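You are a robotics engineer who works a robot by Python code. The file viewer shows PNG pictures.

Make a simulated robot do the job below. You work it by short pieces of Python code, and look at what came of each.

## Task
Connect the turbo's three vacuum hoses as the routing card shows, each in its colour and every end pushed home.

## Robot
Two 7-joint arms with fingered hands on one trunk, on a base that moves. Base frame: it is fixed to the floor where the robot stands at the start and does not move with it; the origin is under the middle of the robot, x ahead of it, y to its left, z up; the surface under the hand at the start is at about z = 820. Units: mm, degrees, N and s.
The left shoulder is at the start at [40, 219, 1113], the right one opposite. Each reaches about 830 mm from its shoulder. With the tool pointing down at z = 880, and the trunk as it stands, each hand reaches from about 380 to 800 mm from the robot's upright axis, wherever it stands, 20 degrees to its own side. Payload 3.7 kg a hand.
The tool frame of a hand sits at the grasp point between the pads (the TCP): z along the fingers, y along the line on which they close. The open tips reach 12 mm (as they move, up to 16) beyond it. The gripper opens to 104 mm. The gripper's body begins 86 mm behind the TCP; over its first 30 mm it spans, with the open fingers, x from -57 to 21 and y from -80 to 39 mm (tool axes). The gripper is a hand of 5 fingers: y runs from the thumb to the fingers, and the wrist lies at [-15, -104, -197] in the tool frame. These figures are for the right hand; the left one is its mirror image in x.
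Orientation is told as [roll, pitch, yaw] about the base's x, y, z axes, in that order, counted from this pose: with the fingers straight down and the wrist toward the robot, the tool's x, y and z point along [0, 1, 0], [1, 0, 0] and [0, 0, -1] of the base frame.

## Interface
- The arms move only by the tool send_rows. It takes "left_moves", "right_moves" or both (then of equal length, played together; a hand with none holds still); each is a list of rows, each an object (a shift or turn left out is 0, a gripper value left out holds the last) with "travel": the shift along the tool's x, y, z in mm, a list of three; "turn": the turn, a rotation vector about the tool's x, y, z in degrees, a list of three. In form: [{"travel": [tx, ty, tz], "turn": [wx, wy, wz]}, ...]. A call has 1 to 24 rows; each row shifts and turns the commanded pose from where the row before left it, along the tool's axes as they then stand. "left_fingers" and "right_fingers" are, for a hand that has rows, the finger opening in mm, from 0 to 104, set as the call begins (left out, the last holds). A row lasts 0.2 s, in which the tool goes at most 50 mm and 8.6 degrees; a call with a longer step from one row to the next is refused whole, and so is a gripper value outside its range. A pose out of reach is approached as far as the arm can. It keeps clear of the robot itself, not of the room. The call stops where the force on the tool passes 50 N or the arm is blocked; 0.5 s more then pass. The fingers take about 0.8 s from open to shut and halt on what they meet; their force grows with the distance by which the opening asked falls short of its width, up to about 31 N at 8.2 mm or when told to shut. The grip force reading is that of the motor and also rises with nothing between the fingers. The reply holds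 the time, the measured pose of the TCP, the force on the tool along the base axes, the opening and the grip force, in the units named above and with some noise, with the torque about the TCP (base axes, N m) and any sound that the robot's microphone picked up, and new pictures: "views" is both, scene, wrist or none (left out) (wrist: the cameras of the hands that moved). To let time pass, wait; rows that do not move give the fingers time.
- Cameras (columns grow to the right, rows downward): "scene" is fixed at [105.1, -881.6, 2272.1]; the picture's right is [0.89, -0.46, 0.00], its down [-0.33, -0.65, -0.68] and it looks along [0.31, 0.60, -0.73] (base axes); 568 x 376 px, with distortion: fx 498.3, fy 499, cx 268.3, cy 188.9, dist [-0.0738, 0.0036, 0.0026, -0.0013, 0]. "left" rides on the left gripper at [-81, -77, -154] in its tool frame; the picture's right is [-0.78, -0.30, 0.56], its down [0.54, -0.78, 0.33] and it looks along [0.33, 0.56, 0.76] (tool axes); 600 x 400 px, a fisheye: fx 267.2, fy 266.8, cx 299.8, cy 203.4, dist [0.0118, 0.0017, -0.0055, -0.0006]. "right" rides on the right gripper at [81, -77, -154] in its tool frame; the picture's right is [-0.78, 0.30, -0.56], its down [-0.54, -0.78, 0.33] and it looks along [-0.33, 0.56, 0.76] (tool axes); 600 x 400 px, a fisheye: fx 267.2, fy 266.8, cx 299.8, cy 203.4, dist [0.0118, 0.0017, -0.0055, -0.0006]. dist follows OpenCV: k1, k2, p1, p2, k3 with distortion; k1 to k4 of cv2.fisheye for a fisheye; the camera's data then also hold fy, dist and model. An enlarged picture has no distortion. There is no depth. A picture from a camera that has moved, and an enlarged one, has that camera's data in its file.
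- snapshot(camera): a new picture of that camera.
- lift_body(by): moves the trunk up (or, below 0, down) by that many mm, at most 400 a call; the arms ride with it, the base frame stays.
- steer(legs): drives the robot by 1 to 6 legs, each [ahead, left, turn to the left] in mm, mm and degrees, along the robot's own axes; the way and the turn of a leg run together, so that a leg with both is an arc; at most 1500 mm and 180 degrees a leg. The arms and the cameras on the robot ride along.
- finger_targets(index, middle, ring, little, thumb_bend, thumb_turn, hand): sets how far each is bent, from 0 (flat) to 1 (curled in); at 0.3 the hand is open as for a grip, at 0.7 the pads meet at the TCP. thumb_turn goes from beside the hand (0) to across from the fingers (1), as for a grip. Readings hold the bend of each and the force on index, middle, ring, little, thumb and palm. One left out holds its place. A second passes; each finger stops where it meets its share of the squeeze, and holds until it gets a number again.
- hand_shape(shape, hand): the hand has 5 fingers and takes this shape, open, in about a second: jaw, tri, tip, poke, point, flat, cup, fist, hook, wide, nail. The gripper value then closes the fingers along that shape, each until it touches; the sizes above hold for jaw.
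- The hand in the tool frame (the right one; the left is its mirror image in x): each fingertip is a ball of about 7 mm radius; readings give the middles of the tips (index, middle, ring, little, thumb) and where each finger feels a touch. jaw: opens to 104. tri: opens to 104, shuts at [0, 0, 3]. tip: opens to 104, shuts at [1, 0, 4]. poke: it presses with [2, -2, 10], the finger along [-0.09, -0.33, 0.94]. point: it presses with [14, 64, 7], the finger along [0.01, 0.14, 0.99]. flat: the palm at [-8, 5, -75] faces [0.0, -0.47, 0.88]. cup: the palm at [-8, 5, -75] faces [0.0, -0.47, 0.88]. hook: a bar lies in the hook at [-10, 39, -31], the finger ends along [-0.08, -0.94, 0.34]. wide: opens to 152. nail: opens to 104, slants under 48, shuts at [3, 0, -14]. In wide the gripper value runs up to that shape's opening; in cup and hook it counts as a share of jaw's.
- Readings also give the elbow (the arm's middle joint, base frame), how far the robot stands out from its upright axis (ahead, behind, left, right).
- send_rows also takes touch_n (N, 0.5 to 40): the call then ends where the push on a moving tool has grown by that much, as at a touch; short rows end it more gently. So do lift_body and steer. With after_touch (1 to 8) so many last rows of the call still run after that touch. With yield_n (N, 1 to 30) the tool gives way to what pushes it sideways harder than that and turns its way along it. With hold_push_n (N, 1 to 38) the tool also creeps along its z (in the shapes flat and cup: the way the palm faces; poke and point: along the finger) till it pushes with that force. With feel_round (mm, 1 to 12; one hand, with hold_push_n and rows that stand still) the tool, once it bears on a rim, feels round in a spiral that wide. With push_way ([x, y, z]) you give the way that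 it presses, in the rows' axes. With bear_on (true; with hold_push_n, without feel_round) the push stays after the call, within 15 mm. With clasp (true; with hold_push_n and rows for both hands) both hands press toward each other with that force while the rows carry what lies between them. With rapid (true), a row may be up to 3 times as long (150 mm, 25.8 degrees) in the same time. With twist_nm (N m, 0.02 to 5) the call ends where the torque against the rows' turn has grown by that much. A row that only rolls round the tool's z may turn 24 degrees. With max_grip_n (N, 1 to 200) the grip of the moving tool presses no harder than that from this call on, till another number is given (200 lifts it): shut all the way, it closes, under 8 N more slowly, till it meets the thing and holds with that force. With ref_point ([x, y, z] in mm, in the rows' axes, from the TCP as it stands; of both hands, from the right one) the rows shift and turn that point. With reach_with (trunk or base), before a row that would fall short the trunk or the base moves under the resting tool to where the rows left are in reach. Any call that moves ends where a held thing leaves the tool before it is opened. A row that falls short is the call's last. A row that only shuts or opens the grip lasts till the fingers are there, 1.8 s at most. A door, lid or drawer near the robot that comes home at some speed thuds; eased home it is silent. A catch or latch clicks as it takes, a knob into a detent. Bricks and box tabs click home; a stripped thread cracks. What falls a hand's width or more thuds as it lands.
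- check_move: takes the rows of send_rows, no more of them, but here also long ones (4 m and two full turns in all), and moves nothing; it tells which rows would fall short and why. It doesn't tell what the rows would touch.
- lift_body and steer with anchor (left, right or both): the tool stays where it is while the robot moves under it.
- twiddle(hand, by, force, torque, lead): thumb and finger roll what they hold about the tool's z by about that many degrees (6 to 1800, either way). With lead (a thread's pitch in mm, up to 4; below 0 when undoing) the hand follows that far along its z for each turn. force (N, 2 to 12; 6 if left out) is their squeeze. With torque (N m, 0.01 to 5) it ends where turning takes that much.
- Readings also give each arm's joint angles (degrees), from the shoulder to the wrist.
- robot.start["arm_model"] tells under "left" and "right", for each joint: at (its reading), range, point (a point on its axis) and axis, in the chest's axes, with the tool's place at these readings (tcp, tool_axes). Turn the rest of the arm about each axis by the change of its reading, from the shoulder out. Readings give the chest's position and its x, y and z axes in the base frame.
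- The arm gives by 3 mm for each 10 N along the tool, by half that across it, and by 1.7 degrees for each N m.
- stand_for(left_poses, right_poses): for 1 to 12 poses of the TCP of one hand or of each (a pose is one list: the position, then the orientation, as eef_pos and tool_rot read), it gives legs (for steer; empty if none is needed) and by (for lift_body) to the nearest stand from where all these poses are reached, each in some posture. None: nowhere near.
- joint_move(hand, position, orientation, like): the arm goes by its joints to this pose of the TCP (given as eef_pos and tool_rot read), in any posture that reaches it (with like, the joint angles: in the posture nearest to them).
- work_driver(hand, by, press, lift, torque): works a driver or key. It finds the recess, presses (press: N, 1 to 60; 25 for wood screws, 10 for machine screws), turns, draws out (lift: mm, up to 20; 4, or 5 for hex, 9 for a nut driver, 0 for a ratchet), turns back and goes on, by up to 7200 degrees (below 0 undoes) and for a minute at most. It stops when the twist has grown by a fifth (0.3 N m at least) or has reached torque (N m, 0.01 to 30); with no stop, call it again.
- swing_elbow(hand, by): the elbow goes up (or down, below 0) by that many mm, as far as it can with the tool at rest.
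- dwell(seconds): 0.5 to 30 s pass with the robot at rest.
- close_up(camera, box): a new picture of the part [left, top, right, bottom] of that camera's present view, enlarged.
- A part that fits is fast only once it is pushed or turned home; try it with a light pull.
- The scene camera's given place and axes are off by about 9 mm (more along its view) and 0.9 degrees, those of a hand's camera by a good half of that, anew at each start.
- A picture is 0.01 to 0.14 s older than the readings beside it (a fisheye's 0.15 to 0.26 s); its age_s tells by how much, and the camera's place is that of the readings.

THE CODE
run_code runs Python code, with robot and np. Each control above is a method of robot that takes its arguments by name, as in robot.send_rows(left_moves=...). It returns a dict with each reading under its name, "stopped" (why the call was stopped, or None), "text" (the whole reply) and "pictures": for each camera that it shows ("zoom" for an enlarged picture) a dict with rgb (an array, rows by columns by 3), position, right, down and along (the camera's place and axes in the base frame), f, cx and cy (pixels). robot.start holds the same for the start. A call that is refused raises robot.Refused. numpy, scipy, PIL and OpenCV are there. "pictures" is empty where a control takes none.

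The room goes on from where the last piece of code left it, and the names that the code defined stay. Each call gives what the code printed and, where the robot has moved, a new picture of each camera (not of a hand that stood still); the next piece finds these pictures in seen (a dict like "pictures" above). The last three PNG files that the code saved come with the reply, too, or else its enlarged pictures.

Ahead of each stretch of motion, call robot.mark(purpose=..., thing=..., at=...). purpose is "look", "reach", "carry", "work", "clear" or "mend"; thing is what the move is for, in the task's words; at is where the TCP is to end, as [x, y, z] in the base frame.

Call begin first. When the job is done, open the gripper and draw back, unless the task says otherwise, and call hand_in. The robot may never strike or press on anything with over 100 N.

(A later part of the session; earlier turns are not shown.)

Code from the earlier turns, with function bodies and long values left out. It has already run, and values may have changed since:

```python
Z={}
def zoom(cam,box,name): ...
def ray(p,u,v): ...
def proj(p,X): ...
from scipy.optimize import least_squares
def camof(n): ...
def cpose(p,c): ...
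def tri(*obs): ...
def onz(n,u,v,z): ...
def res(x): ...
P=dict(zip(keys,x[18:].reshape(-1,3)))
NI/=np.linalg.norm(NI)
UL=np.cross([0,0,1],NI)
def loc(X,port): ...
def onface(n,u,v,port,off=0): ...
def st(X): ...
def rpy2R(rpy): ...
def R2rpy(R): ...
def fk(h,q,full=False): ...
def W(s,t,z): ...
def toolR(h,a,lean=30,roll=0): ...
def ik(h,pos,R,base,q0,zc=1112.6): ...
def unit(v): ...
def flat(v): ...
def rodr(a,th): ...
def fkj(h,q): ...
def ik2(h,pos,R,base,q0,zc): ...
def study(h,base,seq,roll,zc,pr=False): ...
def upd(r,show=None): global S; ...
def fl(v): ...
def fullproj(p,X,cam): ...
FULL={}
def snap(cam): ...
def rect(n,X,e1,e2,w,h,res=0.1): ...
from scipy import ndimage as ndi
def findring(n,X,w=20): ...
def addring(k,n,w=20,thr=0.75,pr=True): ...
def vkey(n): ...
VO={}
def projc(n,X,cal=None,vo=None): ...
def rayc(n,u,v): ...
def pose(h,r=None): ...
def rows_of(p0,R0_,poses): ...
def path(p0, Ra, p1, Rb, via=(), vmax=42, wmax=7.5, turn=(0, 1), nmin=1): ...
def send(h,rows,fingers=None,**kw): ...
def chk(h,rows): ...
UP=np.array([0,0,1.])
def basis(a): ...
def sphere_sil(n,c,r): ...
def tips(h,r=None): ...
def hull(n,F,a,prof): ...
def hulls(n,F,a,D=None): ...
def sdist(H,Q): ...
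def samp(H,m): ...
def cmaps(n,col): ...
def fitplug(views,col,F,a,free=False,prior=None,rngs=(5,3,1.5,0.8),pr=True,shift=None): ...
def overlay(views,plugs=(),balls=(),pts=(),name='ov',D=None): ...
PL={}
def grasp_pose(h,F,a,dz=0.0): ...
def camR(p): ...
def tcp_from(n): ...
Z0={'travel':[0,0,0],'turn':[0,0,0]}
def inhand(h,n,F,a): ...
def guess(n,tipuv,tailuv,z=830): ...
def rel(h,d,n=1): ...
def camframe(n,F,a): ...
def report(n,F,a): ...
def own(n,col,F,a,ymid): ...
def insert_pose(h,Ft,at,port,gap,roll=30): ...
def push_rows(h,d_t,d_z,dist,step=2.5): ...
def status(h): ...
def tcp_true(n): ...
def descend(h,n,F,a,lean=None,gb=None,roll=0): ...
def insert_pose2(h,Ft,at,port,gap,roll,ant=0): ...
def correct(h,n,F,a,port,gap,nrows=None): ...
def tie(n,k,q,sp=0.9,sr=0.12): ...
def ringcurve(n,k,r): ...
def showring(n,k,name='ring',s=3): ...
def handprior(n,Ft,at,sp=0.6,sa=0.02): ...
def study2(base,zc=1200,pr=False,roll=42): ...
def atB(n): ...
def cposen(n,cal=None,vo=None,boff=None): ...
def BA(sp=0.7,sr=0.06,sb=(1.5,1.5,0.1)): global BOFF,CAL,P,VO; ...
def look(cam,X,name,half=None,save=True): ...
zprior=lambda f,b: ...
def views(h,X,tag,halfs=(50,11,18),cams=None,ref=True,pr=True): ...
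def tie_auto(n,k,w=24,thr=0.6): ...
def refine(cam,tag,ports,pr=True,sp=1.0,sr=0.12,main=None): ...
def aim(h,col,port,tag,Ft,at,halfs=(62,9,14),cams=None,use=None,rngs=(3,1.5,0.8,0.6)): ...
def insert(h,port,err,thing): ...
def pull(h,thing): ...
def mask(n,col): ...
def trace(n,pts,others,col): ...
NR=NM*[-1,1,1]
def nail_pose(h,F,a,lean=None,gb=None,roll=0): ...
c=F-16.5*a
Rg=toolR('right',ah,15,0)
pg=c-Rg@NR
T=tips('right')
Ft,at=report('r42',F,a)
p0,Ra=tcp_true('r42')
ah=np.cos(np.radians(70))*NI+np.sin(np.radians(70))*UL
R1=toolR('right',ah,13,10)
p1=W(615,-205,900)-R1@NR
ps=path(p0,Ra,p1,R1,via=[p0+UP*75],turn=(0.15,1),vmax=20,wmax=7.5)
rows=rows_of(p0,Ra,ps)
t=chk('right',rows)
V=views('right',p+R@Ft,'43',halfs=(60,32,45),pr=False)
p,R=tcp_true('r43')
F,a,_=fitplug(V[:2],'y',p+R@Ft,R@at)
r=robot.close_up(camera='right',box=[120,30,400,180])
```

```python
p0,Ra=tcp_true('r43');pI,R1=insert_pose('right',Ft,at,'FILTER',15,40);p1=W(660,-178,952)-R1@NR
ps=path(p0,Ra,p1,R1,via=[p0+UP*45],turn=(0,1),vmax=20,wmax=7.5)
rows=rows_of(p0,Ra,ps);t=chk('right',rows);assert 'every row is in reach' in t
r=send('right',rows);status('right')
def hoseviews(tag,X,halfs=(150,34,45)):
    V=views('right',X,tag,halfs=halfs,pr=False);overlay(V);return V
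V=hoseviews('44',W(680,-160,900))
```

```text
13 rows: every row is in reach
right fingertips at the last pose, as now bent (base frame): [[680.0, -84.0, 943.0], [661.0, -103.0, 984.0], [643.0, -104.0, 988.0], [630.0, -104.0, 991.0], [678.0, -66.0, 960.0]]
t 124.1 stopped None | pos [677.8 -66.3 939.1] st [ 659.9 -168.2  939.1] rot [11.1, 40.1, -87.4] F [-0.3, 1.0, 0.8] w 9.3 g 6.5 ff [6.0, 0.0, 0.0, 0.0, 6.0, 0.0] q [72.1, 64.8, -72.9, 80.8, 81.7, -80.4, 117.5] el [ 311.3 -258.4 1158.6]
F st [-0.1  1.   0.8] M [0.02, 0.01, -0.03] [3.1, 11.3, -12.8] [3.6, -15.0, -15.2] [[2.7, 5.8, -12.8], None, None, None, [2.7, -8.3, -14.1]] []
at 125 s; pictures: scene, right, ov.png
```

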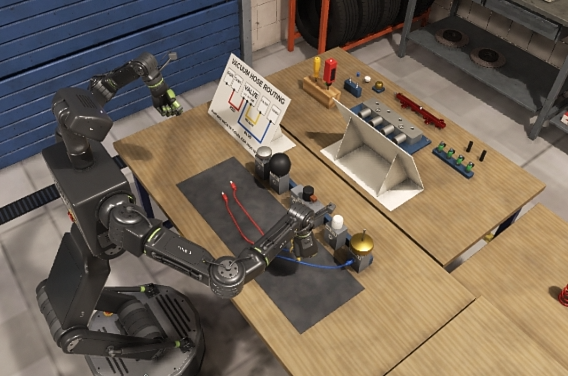

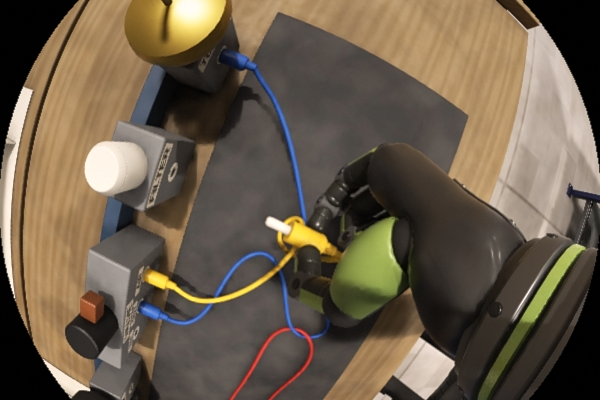

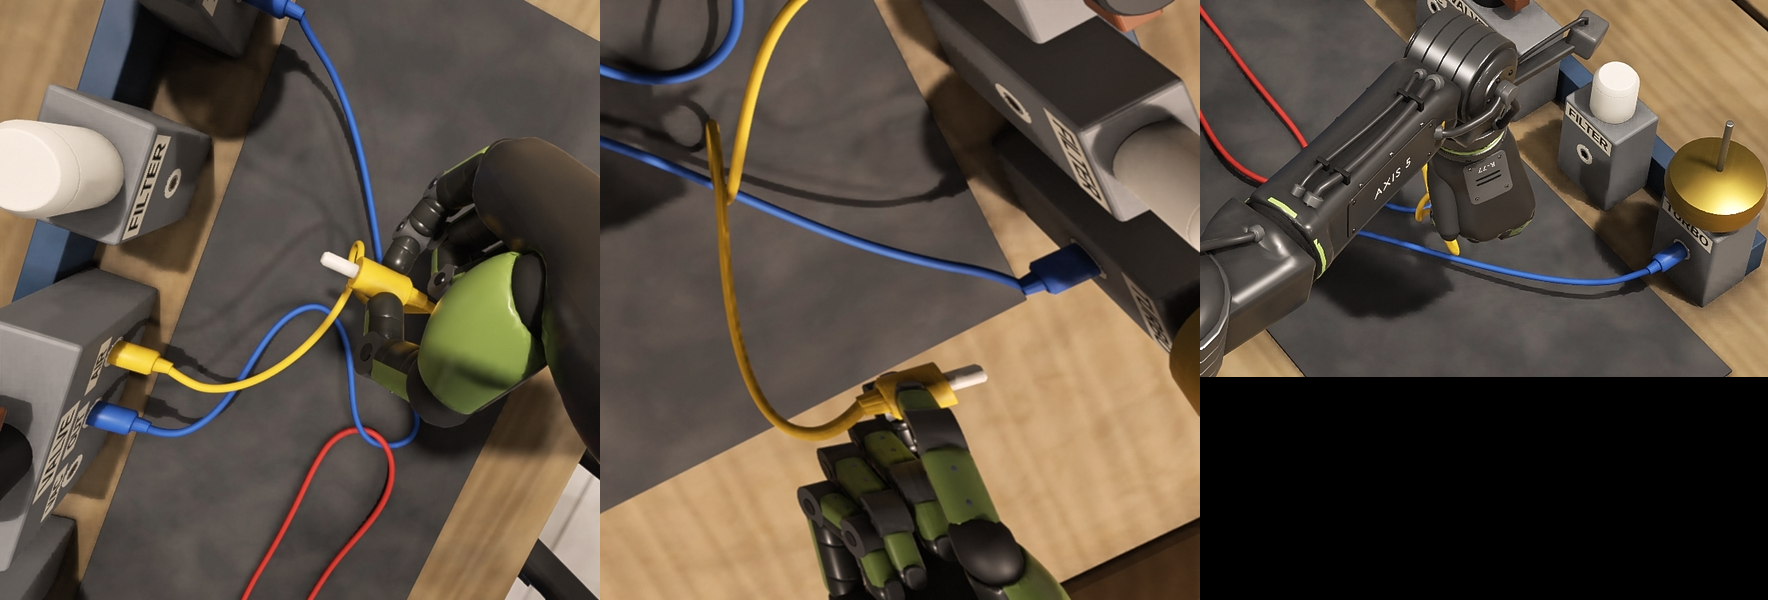

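```python
p,R=pose('right');V=views('right',p+R@(Ft+4*at),'45',halfs=(55,9,14),cams=['right','left'])
p,R=tcp_true('r45');F,a,_=fitplug(V,'y',p+R@Ft,R@at,rngs=(6,4,2,1,0.6));Ft,at=report('r45',F,a)
overlay(V,[(F,a)],name='ov2')
assert abs(Ft[0]-19)<3 and abs(at[1])<0.3
p1,R1=insert_pose('right',Ft,at,'FILTER',14,40);p0,Ra=p,R
ps=path(p0,Ra,p1,R1,via=[p0+NI*55-UP*5,p1+UP*30-NI*5],vmax=16)
rows=rows_of(p0,Ra,ps);print([st(q+Q@(Ft+16*at)).round().tolist() for q,Q in ps]);t=chk('right',rows);assert 'every row is in reach' in t
r=send('right',rows+[Z0,Z0]);status('right')
F,a,Ft2,at2,V=aim('right','y','FILTER','46',Ft,at,halfs=(62,9,16),rngs=(6,4,2,1,0.6))
```

```text
right [('TANK', 0.9), ('VAC', 0.95), ('FILTER', 0.93)] vo [-0.37  0.46  1.21  0.04  0.02  0.06] cost 1.0
left [('EGR', 0.88), ('TANK', 0.92), ('VAC', 0.93), ('FILTER', 0.9)] vo [-0.08  0.28 -0.11 -0.04 -0.01  0.07] cost 0.3
face [ 676.1 -178.   953. ] tip [ 691.7 -179.8  954.7] yaw -6.4 pitch 6.2 med 0.09 [('r45', 0, 43), ('r45', 1, 53), ('l45', 0, 26), ('l45', 1, 25)] 
   in tool: face [ 19.2   -2.95 -11.  ] axis [ 0.99 -0.07  0.1 ] lean 5.9 tip [35.08 -4.01 -9.34]
[[697.0, -180.0, 954.0], [708.0, -179.0, 952.0], [722.0, -178.0, 946.0], [735.0, -177.0, 938.0], [746.0, -175.0, 928.0], [755.0, -173.0, 916.0], [762.0, -172.0, 902.0], [767.0, -170.0, 888.0], [770.0, -169.0, 877.0], [771.0, -169.0, 872.0]]
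10 rows: every row is in reach
right fingertips at the last pose, as now bent (base frame): [[757.0, -65.0, 864.0], [745.0, -85.0, 907.0], [727.0, -88.0, 912.0], [715.0, -90.0, 917.0], [755.0, -47.0, 881.0]]
t 128.3 stopped None | pos [753.  -48.5 860.1] st [ 737.  -162.   860.1] rot [3.4, 39.8, -86.0] F [1.0, 0.2, 0.3] w 9.3 g 6.2 ff [5.8, 0.0, 0.0, 0.0, 6.0, 0.1] q [72.3, 37.9, -73.1, 34.6, 80.1, -79.1, 91.3] el [ 416.8 -161.2 1127.2]
F st [1.  0.  0.3] M [0.02, 0.03, -0.03] [3.1, 11.3, -12.8] [3.6, -15.0, -15.2] [[3.5, 5.9, -13.2], None, None, None, [3.3, -8.5, -14.0]] []
right no rings
left [('EGR', 0.88), ('TANK', 0.92), ('VAC', 0.93), ('FILTER', 0.91)] vo [-0.07 -0.49 -0.27  0.01  0.03  0.01] cost 0.3
by hand pose: tip - port [-14.2  -1.5   0.6]
face [ 754.1 -169.4  868.7] tip [ 769.8 -168.7  866.6] yaw 2.7 pitch -7.9 med 0.10 [('r46', 0, 49), ('r46', 1, 55), ('l46', 0, 34), ('l46', 1, 36), ('s46', 1, 16)] 
tip - port [-14.7   0.2  -5.2]
   in tool: face [18.53 -1.47 -7.73] axis [ 0.97 -0.01  0.24] lean 14.1 tip [34.05 -1.64 -3.85]
at 128 s; pictures: scene, right, ov2.png, ov.png
```

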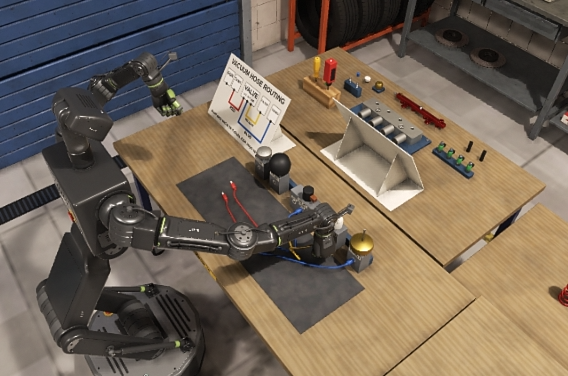

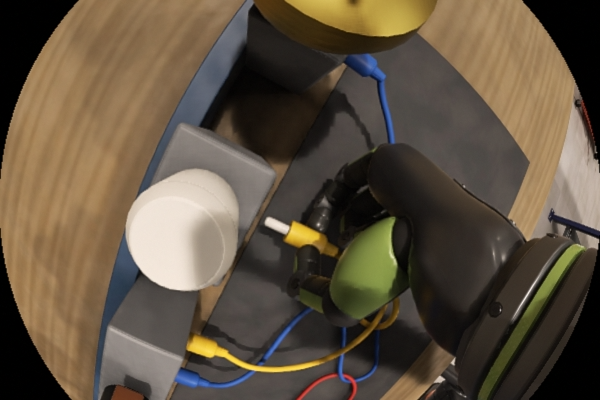

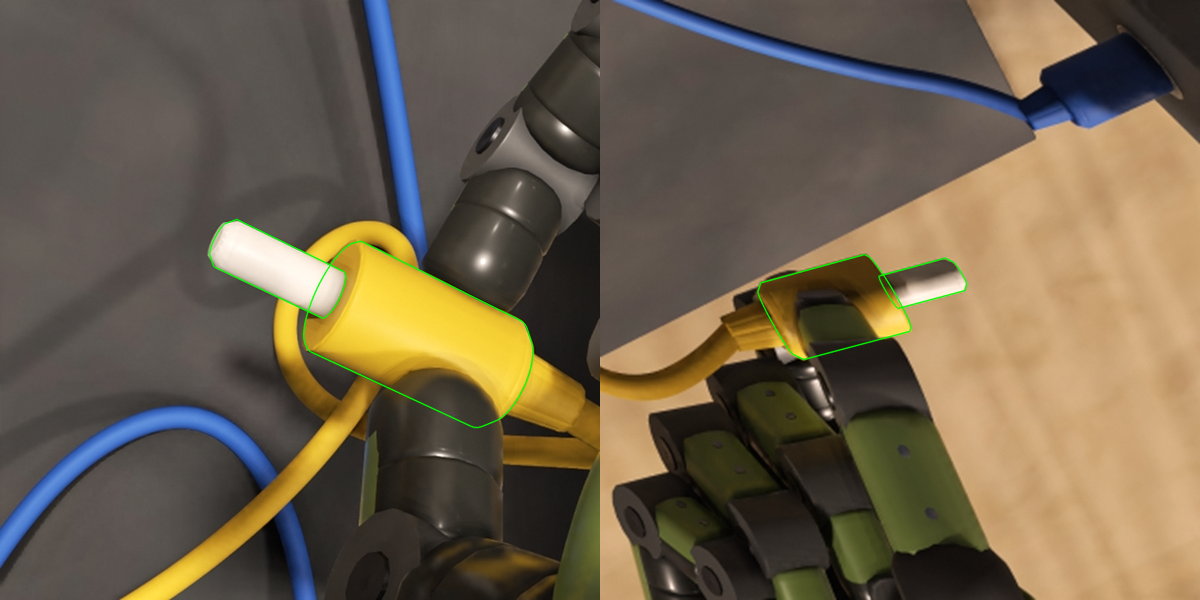

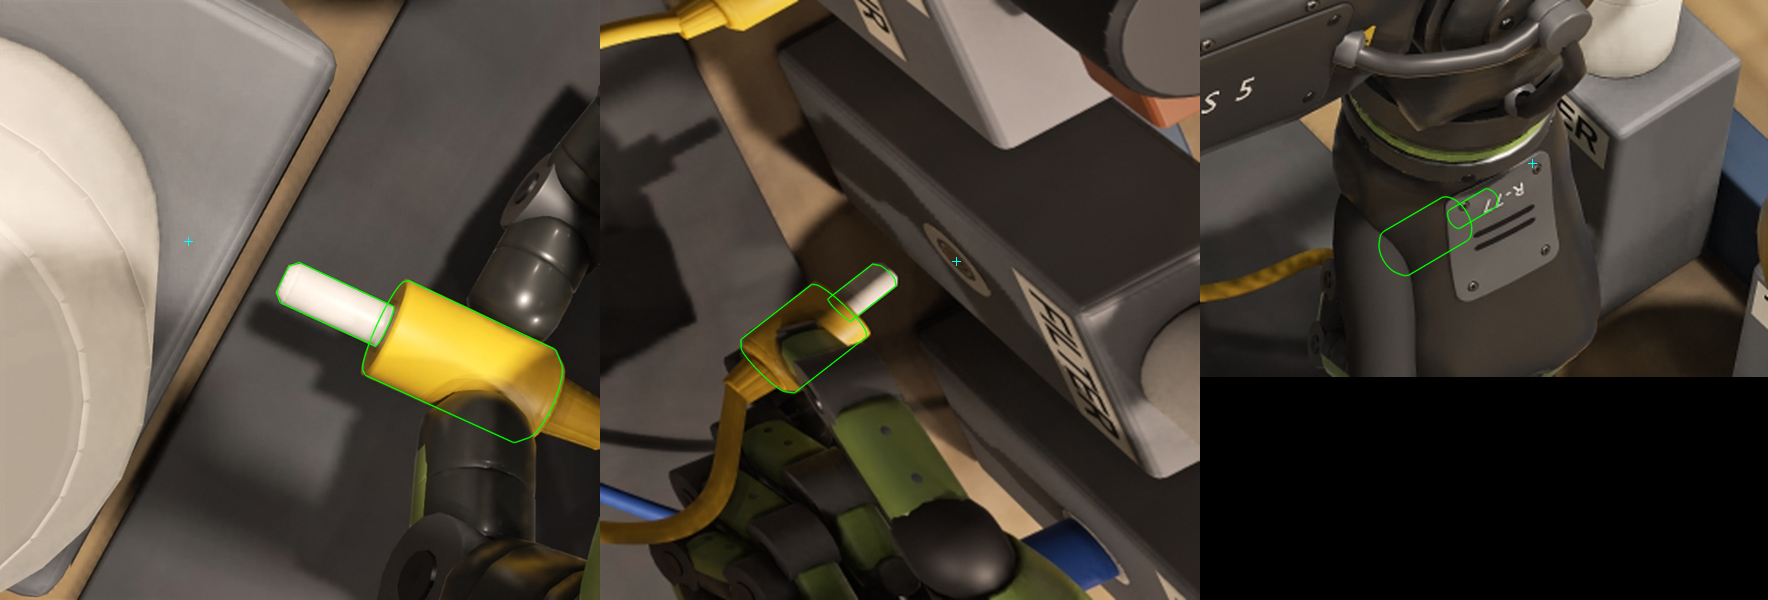

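```python
SEATED={'OUT':'b','TURBO':'b','AIR':'y'}
def refine_plugs(cam,main,sp=1.2,sr=0.12,show=True):
    N=[]
    for k,col in SEATED.items():
        X=P[k]-14*NI;uv=fullproj(FULL[cam],X,cam)[0]
        if not(15<uv[0]<585 and 12<uv[1]<388): continue
        n=main+'_p'+k;look(cam,X,n,half=30,save=False)
        for f in ('position','right','down','along'): Z[n][f]=Z[main][f]
        N.append((n,k,cmaps(n,col)[0]))
    v=vkey(main);x=VO.get(v,np.zeros(6)).copy()
    for rg in (4,2.5,1.2,0.7):
        VO[v]=x;E=[]
        for n,k,M in N:
            H=hulls(n,P[k],NI)[0];F=P[k];sc=np.linalg.norm(projc(n,F+basis(unit(F-cposen(n)[0]))[0])-projc(n,F))
            Q,Nn=samp(H,70);t=np.linspace(-rg*sc,rg*sc,41);pts=Q[:,None]+t[None,:,None]*Nn[:,None];dd=max(1.5,.3*sc)
            f=lambda o:ndi.map_coordinates(M,[pts[...,1]+o*Nn[:,None,1],pts[...,0]+o*Nn[:,None,0]],order=1,mode='nearest')
            g=f(-dd)-f(dd);i=g.argmax(1);ok=(g.max(1)>18)&(i>0)&(i<40)
            ok&=sdist(hull(n,P[k],NI,[(0,9),(-8,9)]),Q)>0
            if ok.sum()>5:E.append((n,k,pts[np.arange(len(Q)),i][ok],sc))
        def res(x):
            VO[v]=x
            return np.concatenate([sdist(hulls(n,P[k],NI)[0],q)/sc/0.5 for n,k,q,sc in E]+[x[:3]/sp,x[3:]/sr])
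        s=least_squares(res,x,loss='cauchy',f_scale=max(0.5,rg*0.6));x=s.x
    VO[v]=x;print(main,'vo',x,[(k,len(q)) for n,k,q,sc in E],'med',np.median(abs(s.fun))*.5)
    if show: overlay([n for n,k,M in N],[(P[k],NI) for n,k,M in N],name='ov2')
refine_plugs('right','r46')
p,R=tcp_true('r46');F,a,_=fitplug(V[:2],'y',p+R@Ft2,R@at2,rngs=(3,2,1,0.6));print('tip - port',st(F+16*a)-st(P['FILTER']));Ft2,at2=report('r46',F,a)
overlay(V[:2],[(F,a)],pts=[P['FILTER']])
```

```text
r46 vo [-0.47  0.95 -0.78  0.06  0.02  0.03] [('OUT', 37), ('TURBO', 32), ('AIR', 38)] med 0.08953386945333121
face [ 754.4 -168.5  869.3] tip [ 770.1 -167.8  867.1] yaw 2.7 pitch -8.0 med 0.10 [('r46', 0, 46), ('r46', 1, 55), ('l46', 0, 38), ('l46', 1, 44)] 
tip - port [-14.5   1.1  -4.7]
   in tool: face [18.55 -1.35 -7.48] axis [ 0.97 -0.01  0.25] lean 14.2 tip [34.06 -1.51 -3.56]
at 128 s; pictures: ov2.png, ov.png
```

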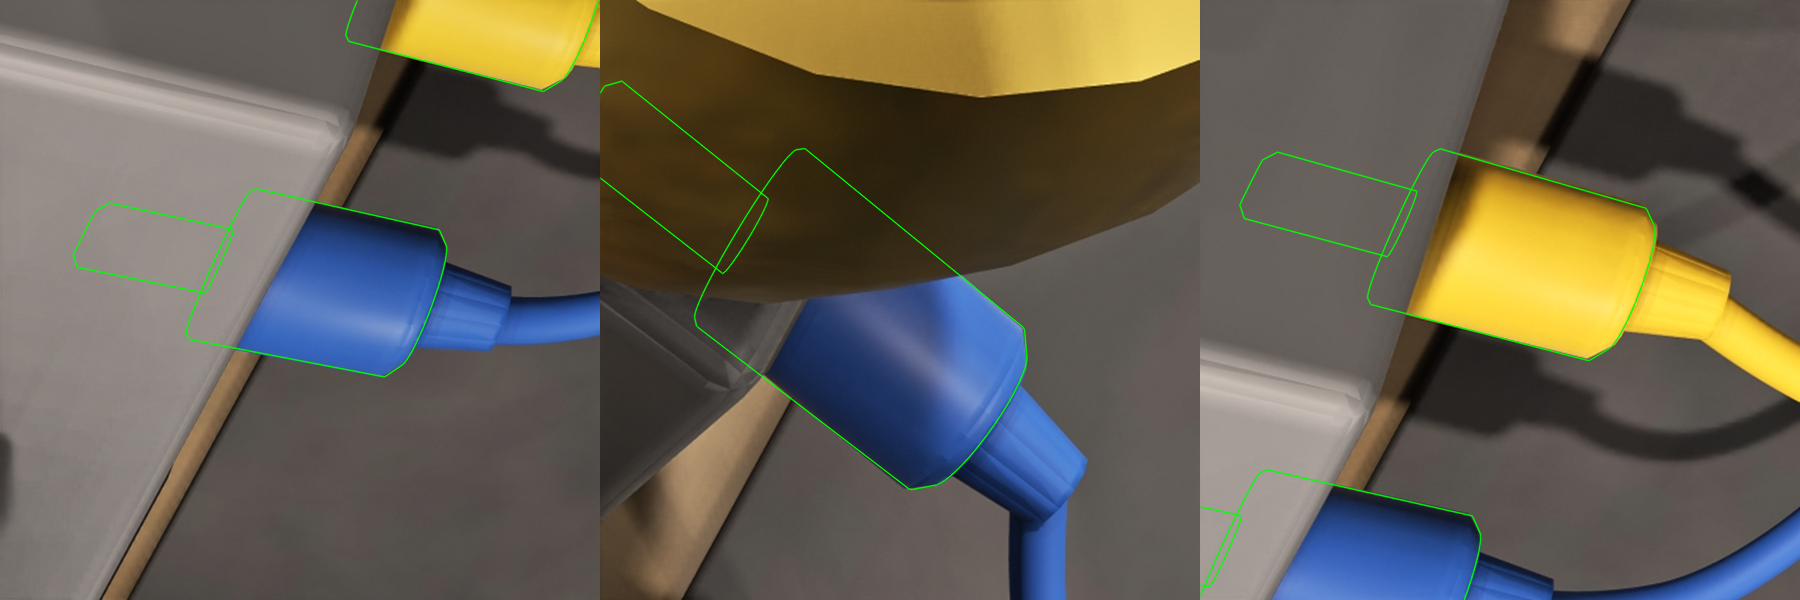

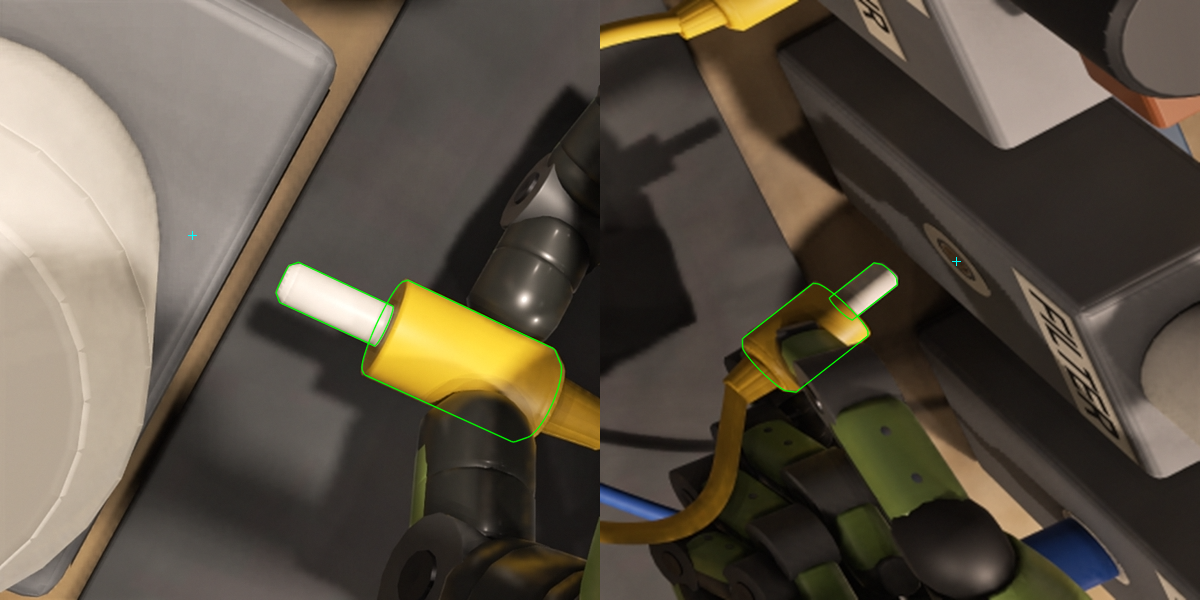

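```python
def aim2(h,col,port,tag,Ft,at,halfs=(62,9,14),use=(0,1),rngs=(3,1.5,0.8,0.6)):
    p,R=pose(h);V=views(h,p+R@(Ft+12*at),tag,halfs=halfs)
    if vkey(V[0]) not in VO: refine_plugs(h,V[0],show=False)
    p,R=tcp_true(V[0]);F,a=p+R@Ft,R@at;print('by hand pose: tip - port',st(F+16*a)-st(P[port]))
    F,a,_=fitplug([V[i] for i in use],col,F,a,rngs=rngs);print('tip - port',st(F+16*a)-st(P[port]));Ft,at=report(V[0],F,a)
    overlay(V,[(F,a)],pts=[P[port]]);return F,a,Ft,at,V
Ft,at=Ft2,at2
r=send('right',correct('right','r46',F,a,'FILTER',5.5)+[Z0]);status('right')
F,a,Ft2,at2,V=aim2('right','y','FILTER','47',Ft,at)
```

```text
t 129.5 stopped None | pos [763.7 -44.7 861.1] st [ 748.1 -159.9  861.1] rot [13.3, 40.2, -82.1] F [-0.1, -0.6, 0.1] w 9.3 g 6.8 ff [5.8, 0.0, 0.1, 0.1, 6.0, 0.0] q [71.1, 44.2, -76.5, 46.6, 82.3, -70.0, 99.7] el [ 395.1 -186.2 1124.4]
F st [-0.2 -0.6  0.1] M [-0.03, 0.0, 0.03] [3.1, 11.3, -12.8] [3.6, -15.0, -15.2] [[2.2, 6.0, -12.9], None, None, None, [3.7, -8.6, -13.5]] []
right no rings
left [('EGR', 0.89), ('TANK', 0.92), ('VAC', 0.93), ('FILTER', 0.9)] vo [-0.08 -0.64 -0.47  0.02  0.04  0.01] cost 0.5
r47 vo [-0.34  1.37 -0.37  0.01  0.45  0.03] [('OUT', 38), ('TURBO', 37), ('AIR', 38)] med 0.08359471410876103
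by hand pose: tip - port [-5.   1.2 -0.3]
face [ 763.4 -167.7  871.5] tip [ 779.3 -167.6  871.1] yaw 0.5 pitch -1.2 med 0.08 [('r47', 0, 47), ('r47', 1, 55), ('l47', 0, 38), ('l47', 1, 36)] 
tip - port [-5.3  1.3 -0.6]
   in tool: face [18.28 -1.35 -7.41] axis [ 0.97 -0.01  0.26] lean 14.8 tip [33.75 -1.46 -3.32]
at 130 s; pictures: scene, right, ov.png
```

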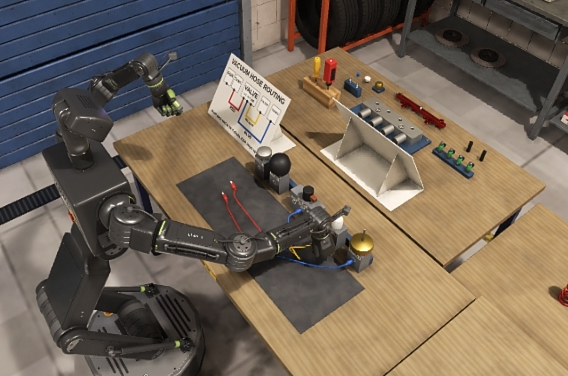

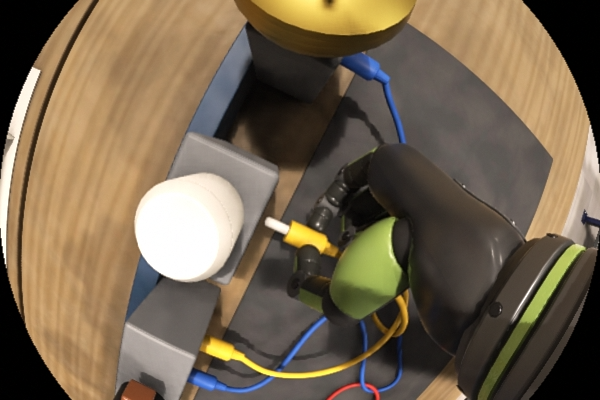

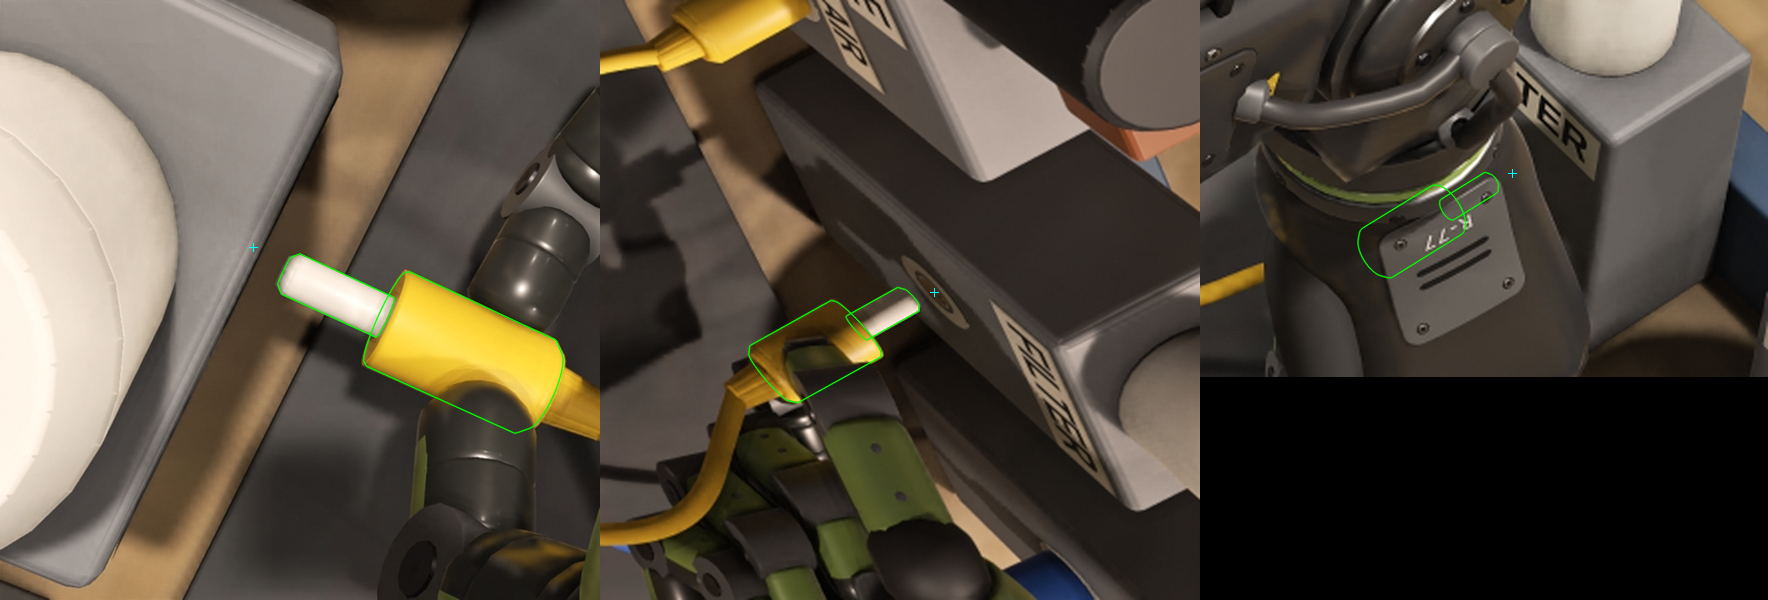

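```python
def insert(h,port,err,thing,comp=1.0):
    robot.mark(purpose='work',thing=thing,at=fl(pose(h)[0]+NI*(16-err[0])))
    s0=st(pose(h)[0]);gap=-err[0]
    r=send(h,rel(h,NI*1.5-UL*err[1]-UP*err[2])+rel(h,NI*(gap+4.5),4),touch_n=5);status(h);print('went',st(pose(h)[0])-s0)
    if r['stopped'] or st(r[h+'_force'])[0]<-4: print('HALT');return False
    r=send(h,rel(h,NI*21+UL*comp,10),touch_n=26,max_grip_n=32);status(h);print('went',st(pose(h)[0])-s0)
    return 'snap' in r['text'] or 'click' in r['text']
ok=insert('right','FILTER',st(F+16*a)-st(P['FILTER']),'push yellow hose end into FILTER');print(ok)
V=views('right',P['FILTER']-10*NI,'48',halfs=(62,9,14))
overlay(V,[(P['FILTER'],NI)],pts=[P['FILTER']])
```

```text
t 131.0 stopped None | pos [773.8 -46.  861.4] st [ 757.9 -162.7  861.4] rot [13.3, 40.3, -82.1] F [-2.0, -0.7, 0.5] w 9.3 g 7.1 ff [5.9, 0.1, 0.0, 0.0, 6.0, 0.0] q [72.0, 40.9, -76.0, 40.1, 82.6, -70.4, 96.2] el [ 407.6 -174.6 1123. ]
F st [-2.1 -0.4  0.5] M [0.01, 0.0, -0.02] [3.1, 11.3, -12.8] [3.6, -15.0, -15.2] [[3.1, 5.8, -13.1], None, None, None, [2.2, -8.0, -13.9]] []
went [ 9.8 -2.8  0.3]
t 133.4 stopped None | pos [790.2 -43.2 860.7] st [ 774.5 -162.4  860.7] rot [12.9, 40.1, -82.5] F [-18.7, -0.2, 1.4] w 6.5 g 31.2 ff [28.0, 0.1, 0.1, 0.0, 29.5, 0.1] q [73.9, 32.5, -75.0, 24.1, 83.0, -70.4, 88.5] el [ 438.5 -136.8 1126.9]
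F st [-18.5   2.6   1.4] M [-0.01, -0.18, -0.14] [3.2, 9.5, -13.1] [-0.7, -12.8, -16.4] [[1.4, 6.4, -10.6], None, None, None, [0.9, -8.6, -13.6]] ['heard: snap']
went [26.4 -2.5 -0.4]
True
right no rings
left [('EGR', 0.9), ('TANK', 0.93), ('VAC', 0.93)] vo [-0.02 -0.27  0.17  0.05 -0.03 -0.01] cost 0.2
at 133 s; pictures: scene, right, ov.png
```

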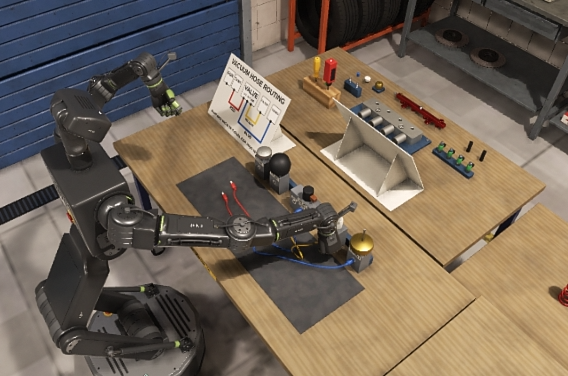

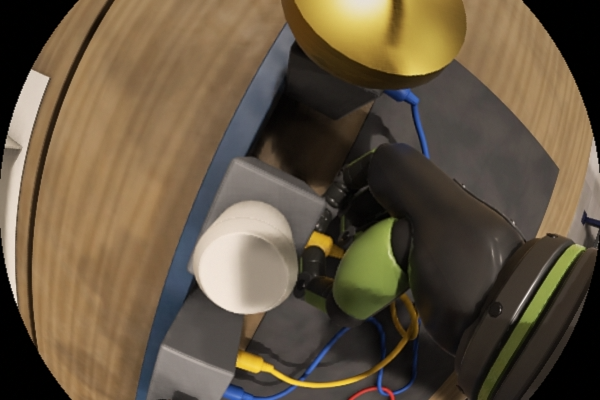

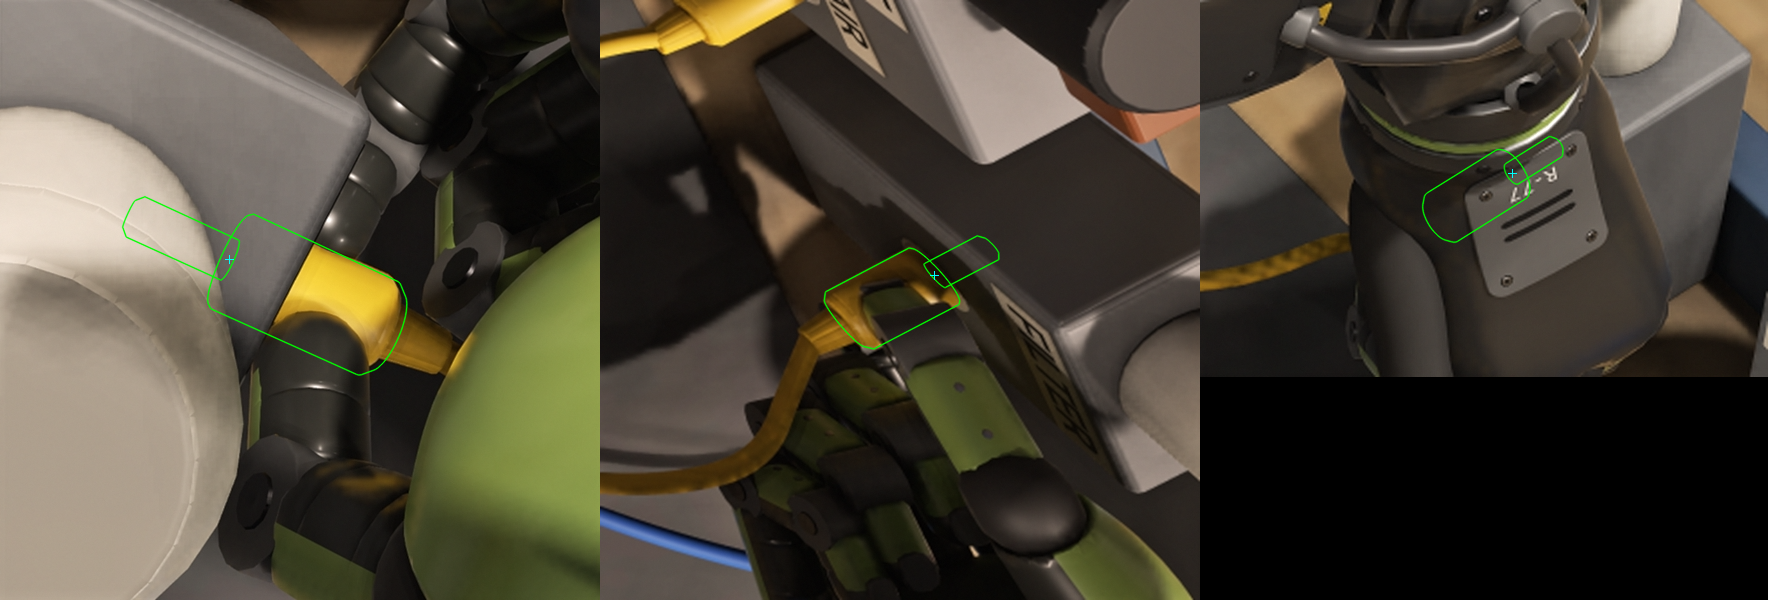

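```python
pull('right','light pull on yellow hose end in FILTER');SEATED['FILTER']='y'
c=(PL['r1'][0]+PL['r2'][0])/2
V=views('left',c,'49',halfs=(26,0,22),cams=['left','scene'])
for k in ['r1','r2']: PL[k]=fitplug(V,'r',*PL[k])[:2]
overlay(V,[PL['r1'],PL['r2']])
look('left',W(650,60,840),'l49c',half=75)
base=(131.8,240.5,-0.5)
for port,rolls in [('VAC',(0,5,10)),('TANK',(25,40))]:
  for roll in rolls:
    R=rodr(UP,np.radians(-5))@toolR('right',NI,22,roll);q,e,el,m=ik2('right',P[port]-NI*14-R@NR,R,base,[64,13,-94,84,23,-60,110],1200);print(port,roll,q.round(),round(e,1),el,round(m))
```

```text
t 134.6 stopped None | pos [786.  -42.3 859.4] st [ 770.5 -160.9  859.4] rot [13.6, 40.2, -82.0] F [6.3, -0.9, -2.1] w 6.0 g 31.4 ff [29.2, 0.0, 0.1, 0.0, 27.2, 0.1] q [72.7, 37.5, -75.1, 34.1, 82.2, -70.3, 93.5] el [ 417.8 -157.5 1124.4]
F st [ 6.1 -1.8 -2.1] M [-0.01, 0.09, 0.06] [4.0, 10.3, -12.5] [1.9, -12.9, -16.2] [[3.0, 6.0, -10.6], None, None, None, [3.2, -8.3, -12.7]] []
left [('EGR', 0.88), ('TANK', 0.92), ('VAC', 0.93)] vo [-0.26 -0.25  0.21  0.03 -0.04 -0.05] cost 0.3
face [666.2 281.4 831.9] tip [669.5 296.9 831.7] yaw 77.9 pitch -0.4 med 0.08 [('l49', 0, 56), ('l49', 1, 45), ('s49', 0, 56), ('s49', 1, 42)] 
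face [606.  250.7 831.7] tip [609.2 266.3 831.7] yaw 78.4 pitch -0.2 med 0.08 [('l49', 0, 56), ('l49', 1, 44), ('s49', 0, 54), ('s49', 1, 38)] 
VAC 0 [ 67.  10. -76.  51.  26. -96. 142.] 0.0 [ 458.9  -21.1 1079.8] 19
VAC 5 [ 66.  13. -74.  55.  29. -95. 143.] 0.1 [ 456.2  -36.  1079.3] 20
VAC 10 [ 66.  16. -72.  57.  32. -93. 143.] 0.0 [ 452.9  -49.9 1078.8] 22
TANK 25 [ 65.   5. -67.  52.  36. -88. 149.] 0.0 [ 459.2   10.4 1074.2] 23
TANK 40 [ 59.  11. -56.  60.  39. -82. 147.] 0.0 [ 443.5  -24.5 1048.8] 25
at 135 s; pictures: scene, left, ov.png, l49c.png
```

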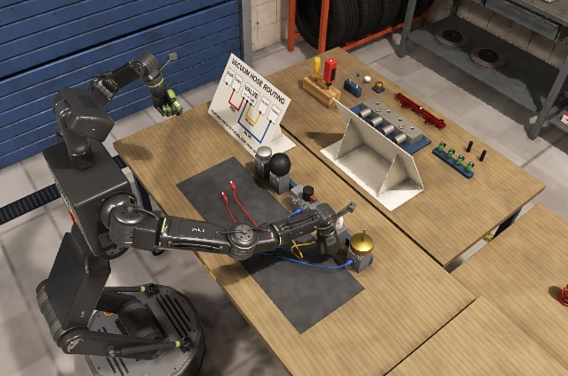

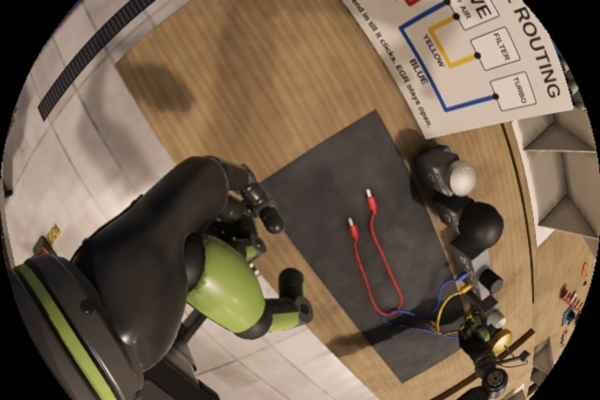

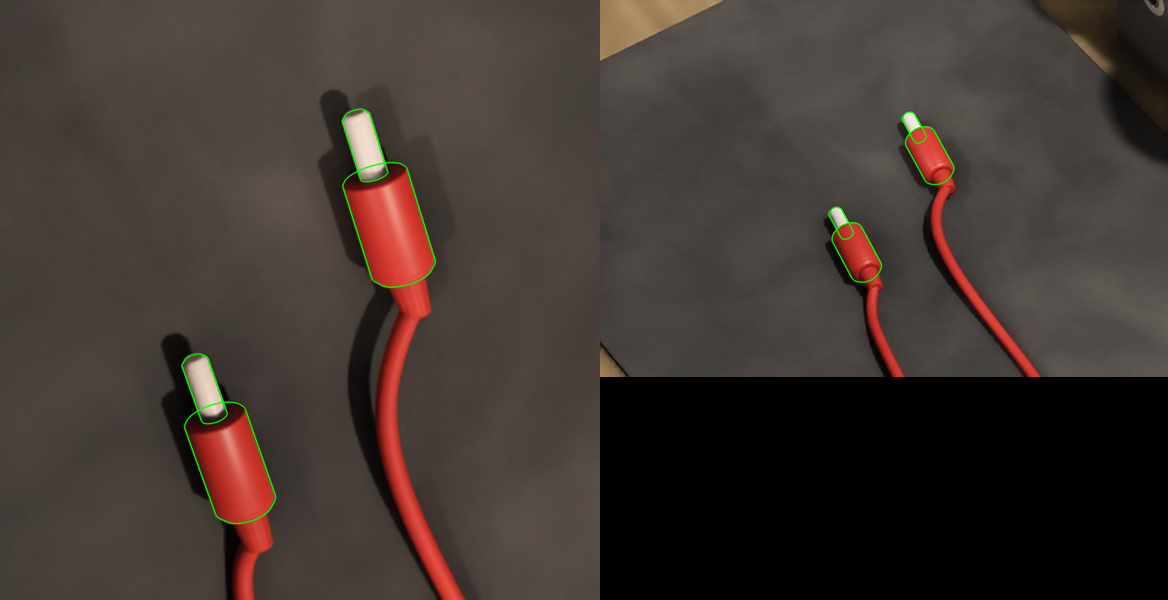

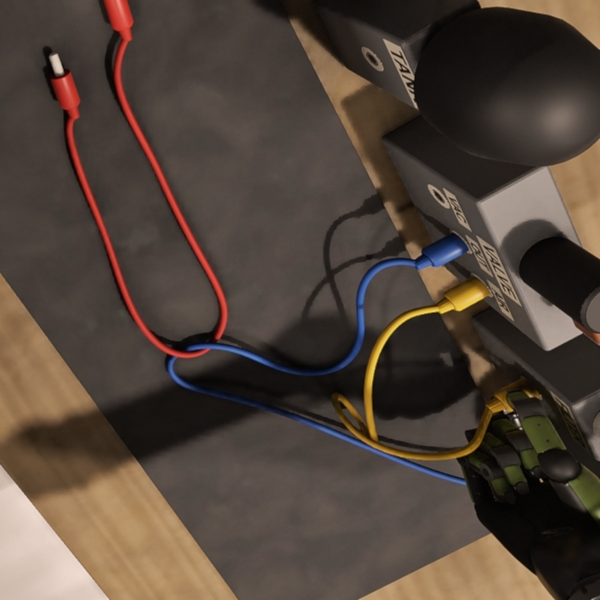

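```python
F,a=PL['r1'];pg,Rg=nail_pose('right',F,a,22,19);p1=pg+UP*30
p0,Ra=pose('right');back=-Ra[:,2];pa=p0+back*15-NI*3
ps=[(p0+back*6-NI*1,Ra),(pa,Ra)]+path(pa,Ra,p1,Rg,via=[pa+UP*110-NI*45,p1+UP*130-UL*120+NI*10],turn=(0.15,0.92),vmax=38)[1:]
rows=[Z0]+rows_of(p0,Ra,ps);print([st(q+Q@NR).round().tolist() for q,Q in ps]);t=chk('right',rows);assert 'every row is in reach' in t
robot.mark(purpose='clear',thing='yellow hose end in FILTER',at=fl(ps[3][0]))
r=send('right',rows[:5],26,max_grip_n=12)
robot.mark(purpose='reach',thing='red hose, first end',at=fl(pg))
r=send('right',rows[5:]+[Z0]);status('right')
V=views('right',F+UP*8,'50',halfs=(62,14,20))
F,a,_=fitplug(V,'r',F,a);PL['r1']=(F,a);report('r50',F,a)
T=tips('right');overlay(V,[PL['r1'],PL['r2']],[T[0],T[4]])
look('scene',P['FILTER']-15*NI,'s50o',half=14,save=False);look('scene',W(660,-100,840),'s50c',half=55,save=False)
overlay(['s50o','s50c'],[(P['FILTER'],NI)],name='ov2')
```

```text
[[767.0, -174.0, 875.0], [763.0, -180.0, 882.0], [748.0, -168.0, 915.0], [738.0, -148.0, 933.0], [730.0, -126.0, 944.0], [722.0, -99.0, 953.0], [714.0, -68.0, 959.0], [707.0, -34.0, 962.0], [700.0, 1.0, 962.0], [694.0, 36.0, 959.0], [688.0, 71.0, 954.0], [682.0, 106.0, 947.0], [677.0, 140.0, 936.0], [672.0, 173.0, 924.0], [668.0, 204.0, 908.0], [665.0, 234.0, 888.0], [663.0, 254.0, 871.0], [662.0, 263.0, 862.0]]
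19 rows: every row is in reach
right fingertips at the last pose, as now bent (base frame): [[622.0, 360.0, 862.0], [608.0, 333.0, 900.0], [605.0, 314.0, 900.0], [604.0, 301.0, 901.0], [599.0, 358.0, 864.0]]
t 138.0 stopped None | pos [749.3 -26.1 922.6] st [ 736.7 -139.3  922.6] rot [15.8, 38.5, -76.8] F [1.1, -0.4, 0.8] w 26.5 g 0.1 ff [0.0, 0.0, 0.0, 0.0, 0.1, 0.1] q [74.6, 50.2, -74.4, 62.3, 78.8, -76.0, 105.5] el [ 377.  -210.2 1145.2]
t 141.9 stopped None | pos [612.6 363.2 848.7] st [660.6 266.2 848.7] rot [22.0, -0.1, -3.2] F [0.3, -0.4, 0.1] w 26.5 g 0.1 ff [0.0, 0.0, 0.0, 0.0, 0.1, 0.0] q [68.2, 20.7, -93.9, 94.7, 27.3, -63.9, 108.5] el [ 447.8  -75.3 1085.1]
F st [ 0.2 -0.4  0.1] M [-0.03, 0.01, 0.0] [1.4, 20.3, -14.2] [2.1, -20.4, -15.6] None []
right [('EGR', 0.88), ('TANK', 0.89), ('VAC', 0.92)] vo [-0.98 -1.21 -0.47  0.05 -0.02  0.01] cost 1.2
left [('EGR', 0.89), ('TANK', 0.92), ('VAC', 0.92)] vo [-1.13 -0.24  0.01 -0.01 -0.09 -0.01] cost 0.9
face [666.1 281.5 832.1] tip [669.4 297.  832. ] yaw 77.9 pitch -0.4 med 0.05 [('r50', 0, 50), ('r50', 1, 57), ('l50', 0, 56), ('l50', 1, 48), ('s50', 0, 9)] 
   in tool: face [ 8.54  3.46 22.2 ] axis [0.93 0.   0.38] lean 22.3 tip [23.34  3.51 28.28]
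at 142 s; pictures: scene, right, ov.png, ov2.png
```

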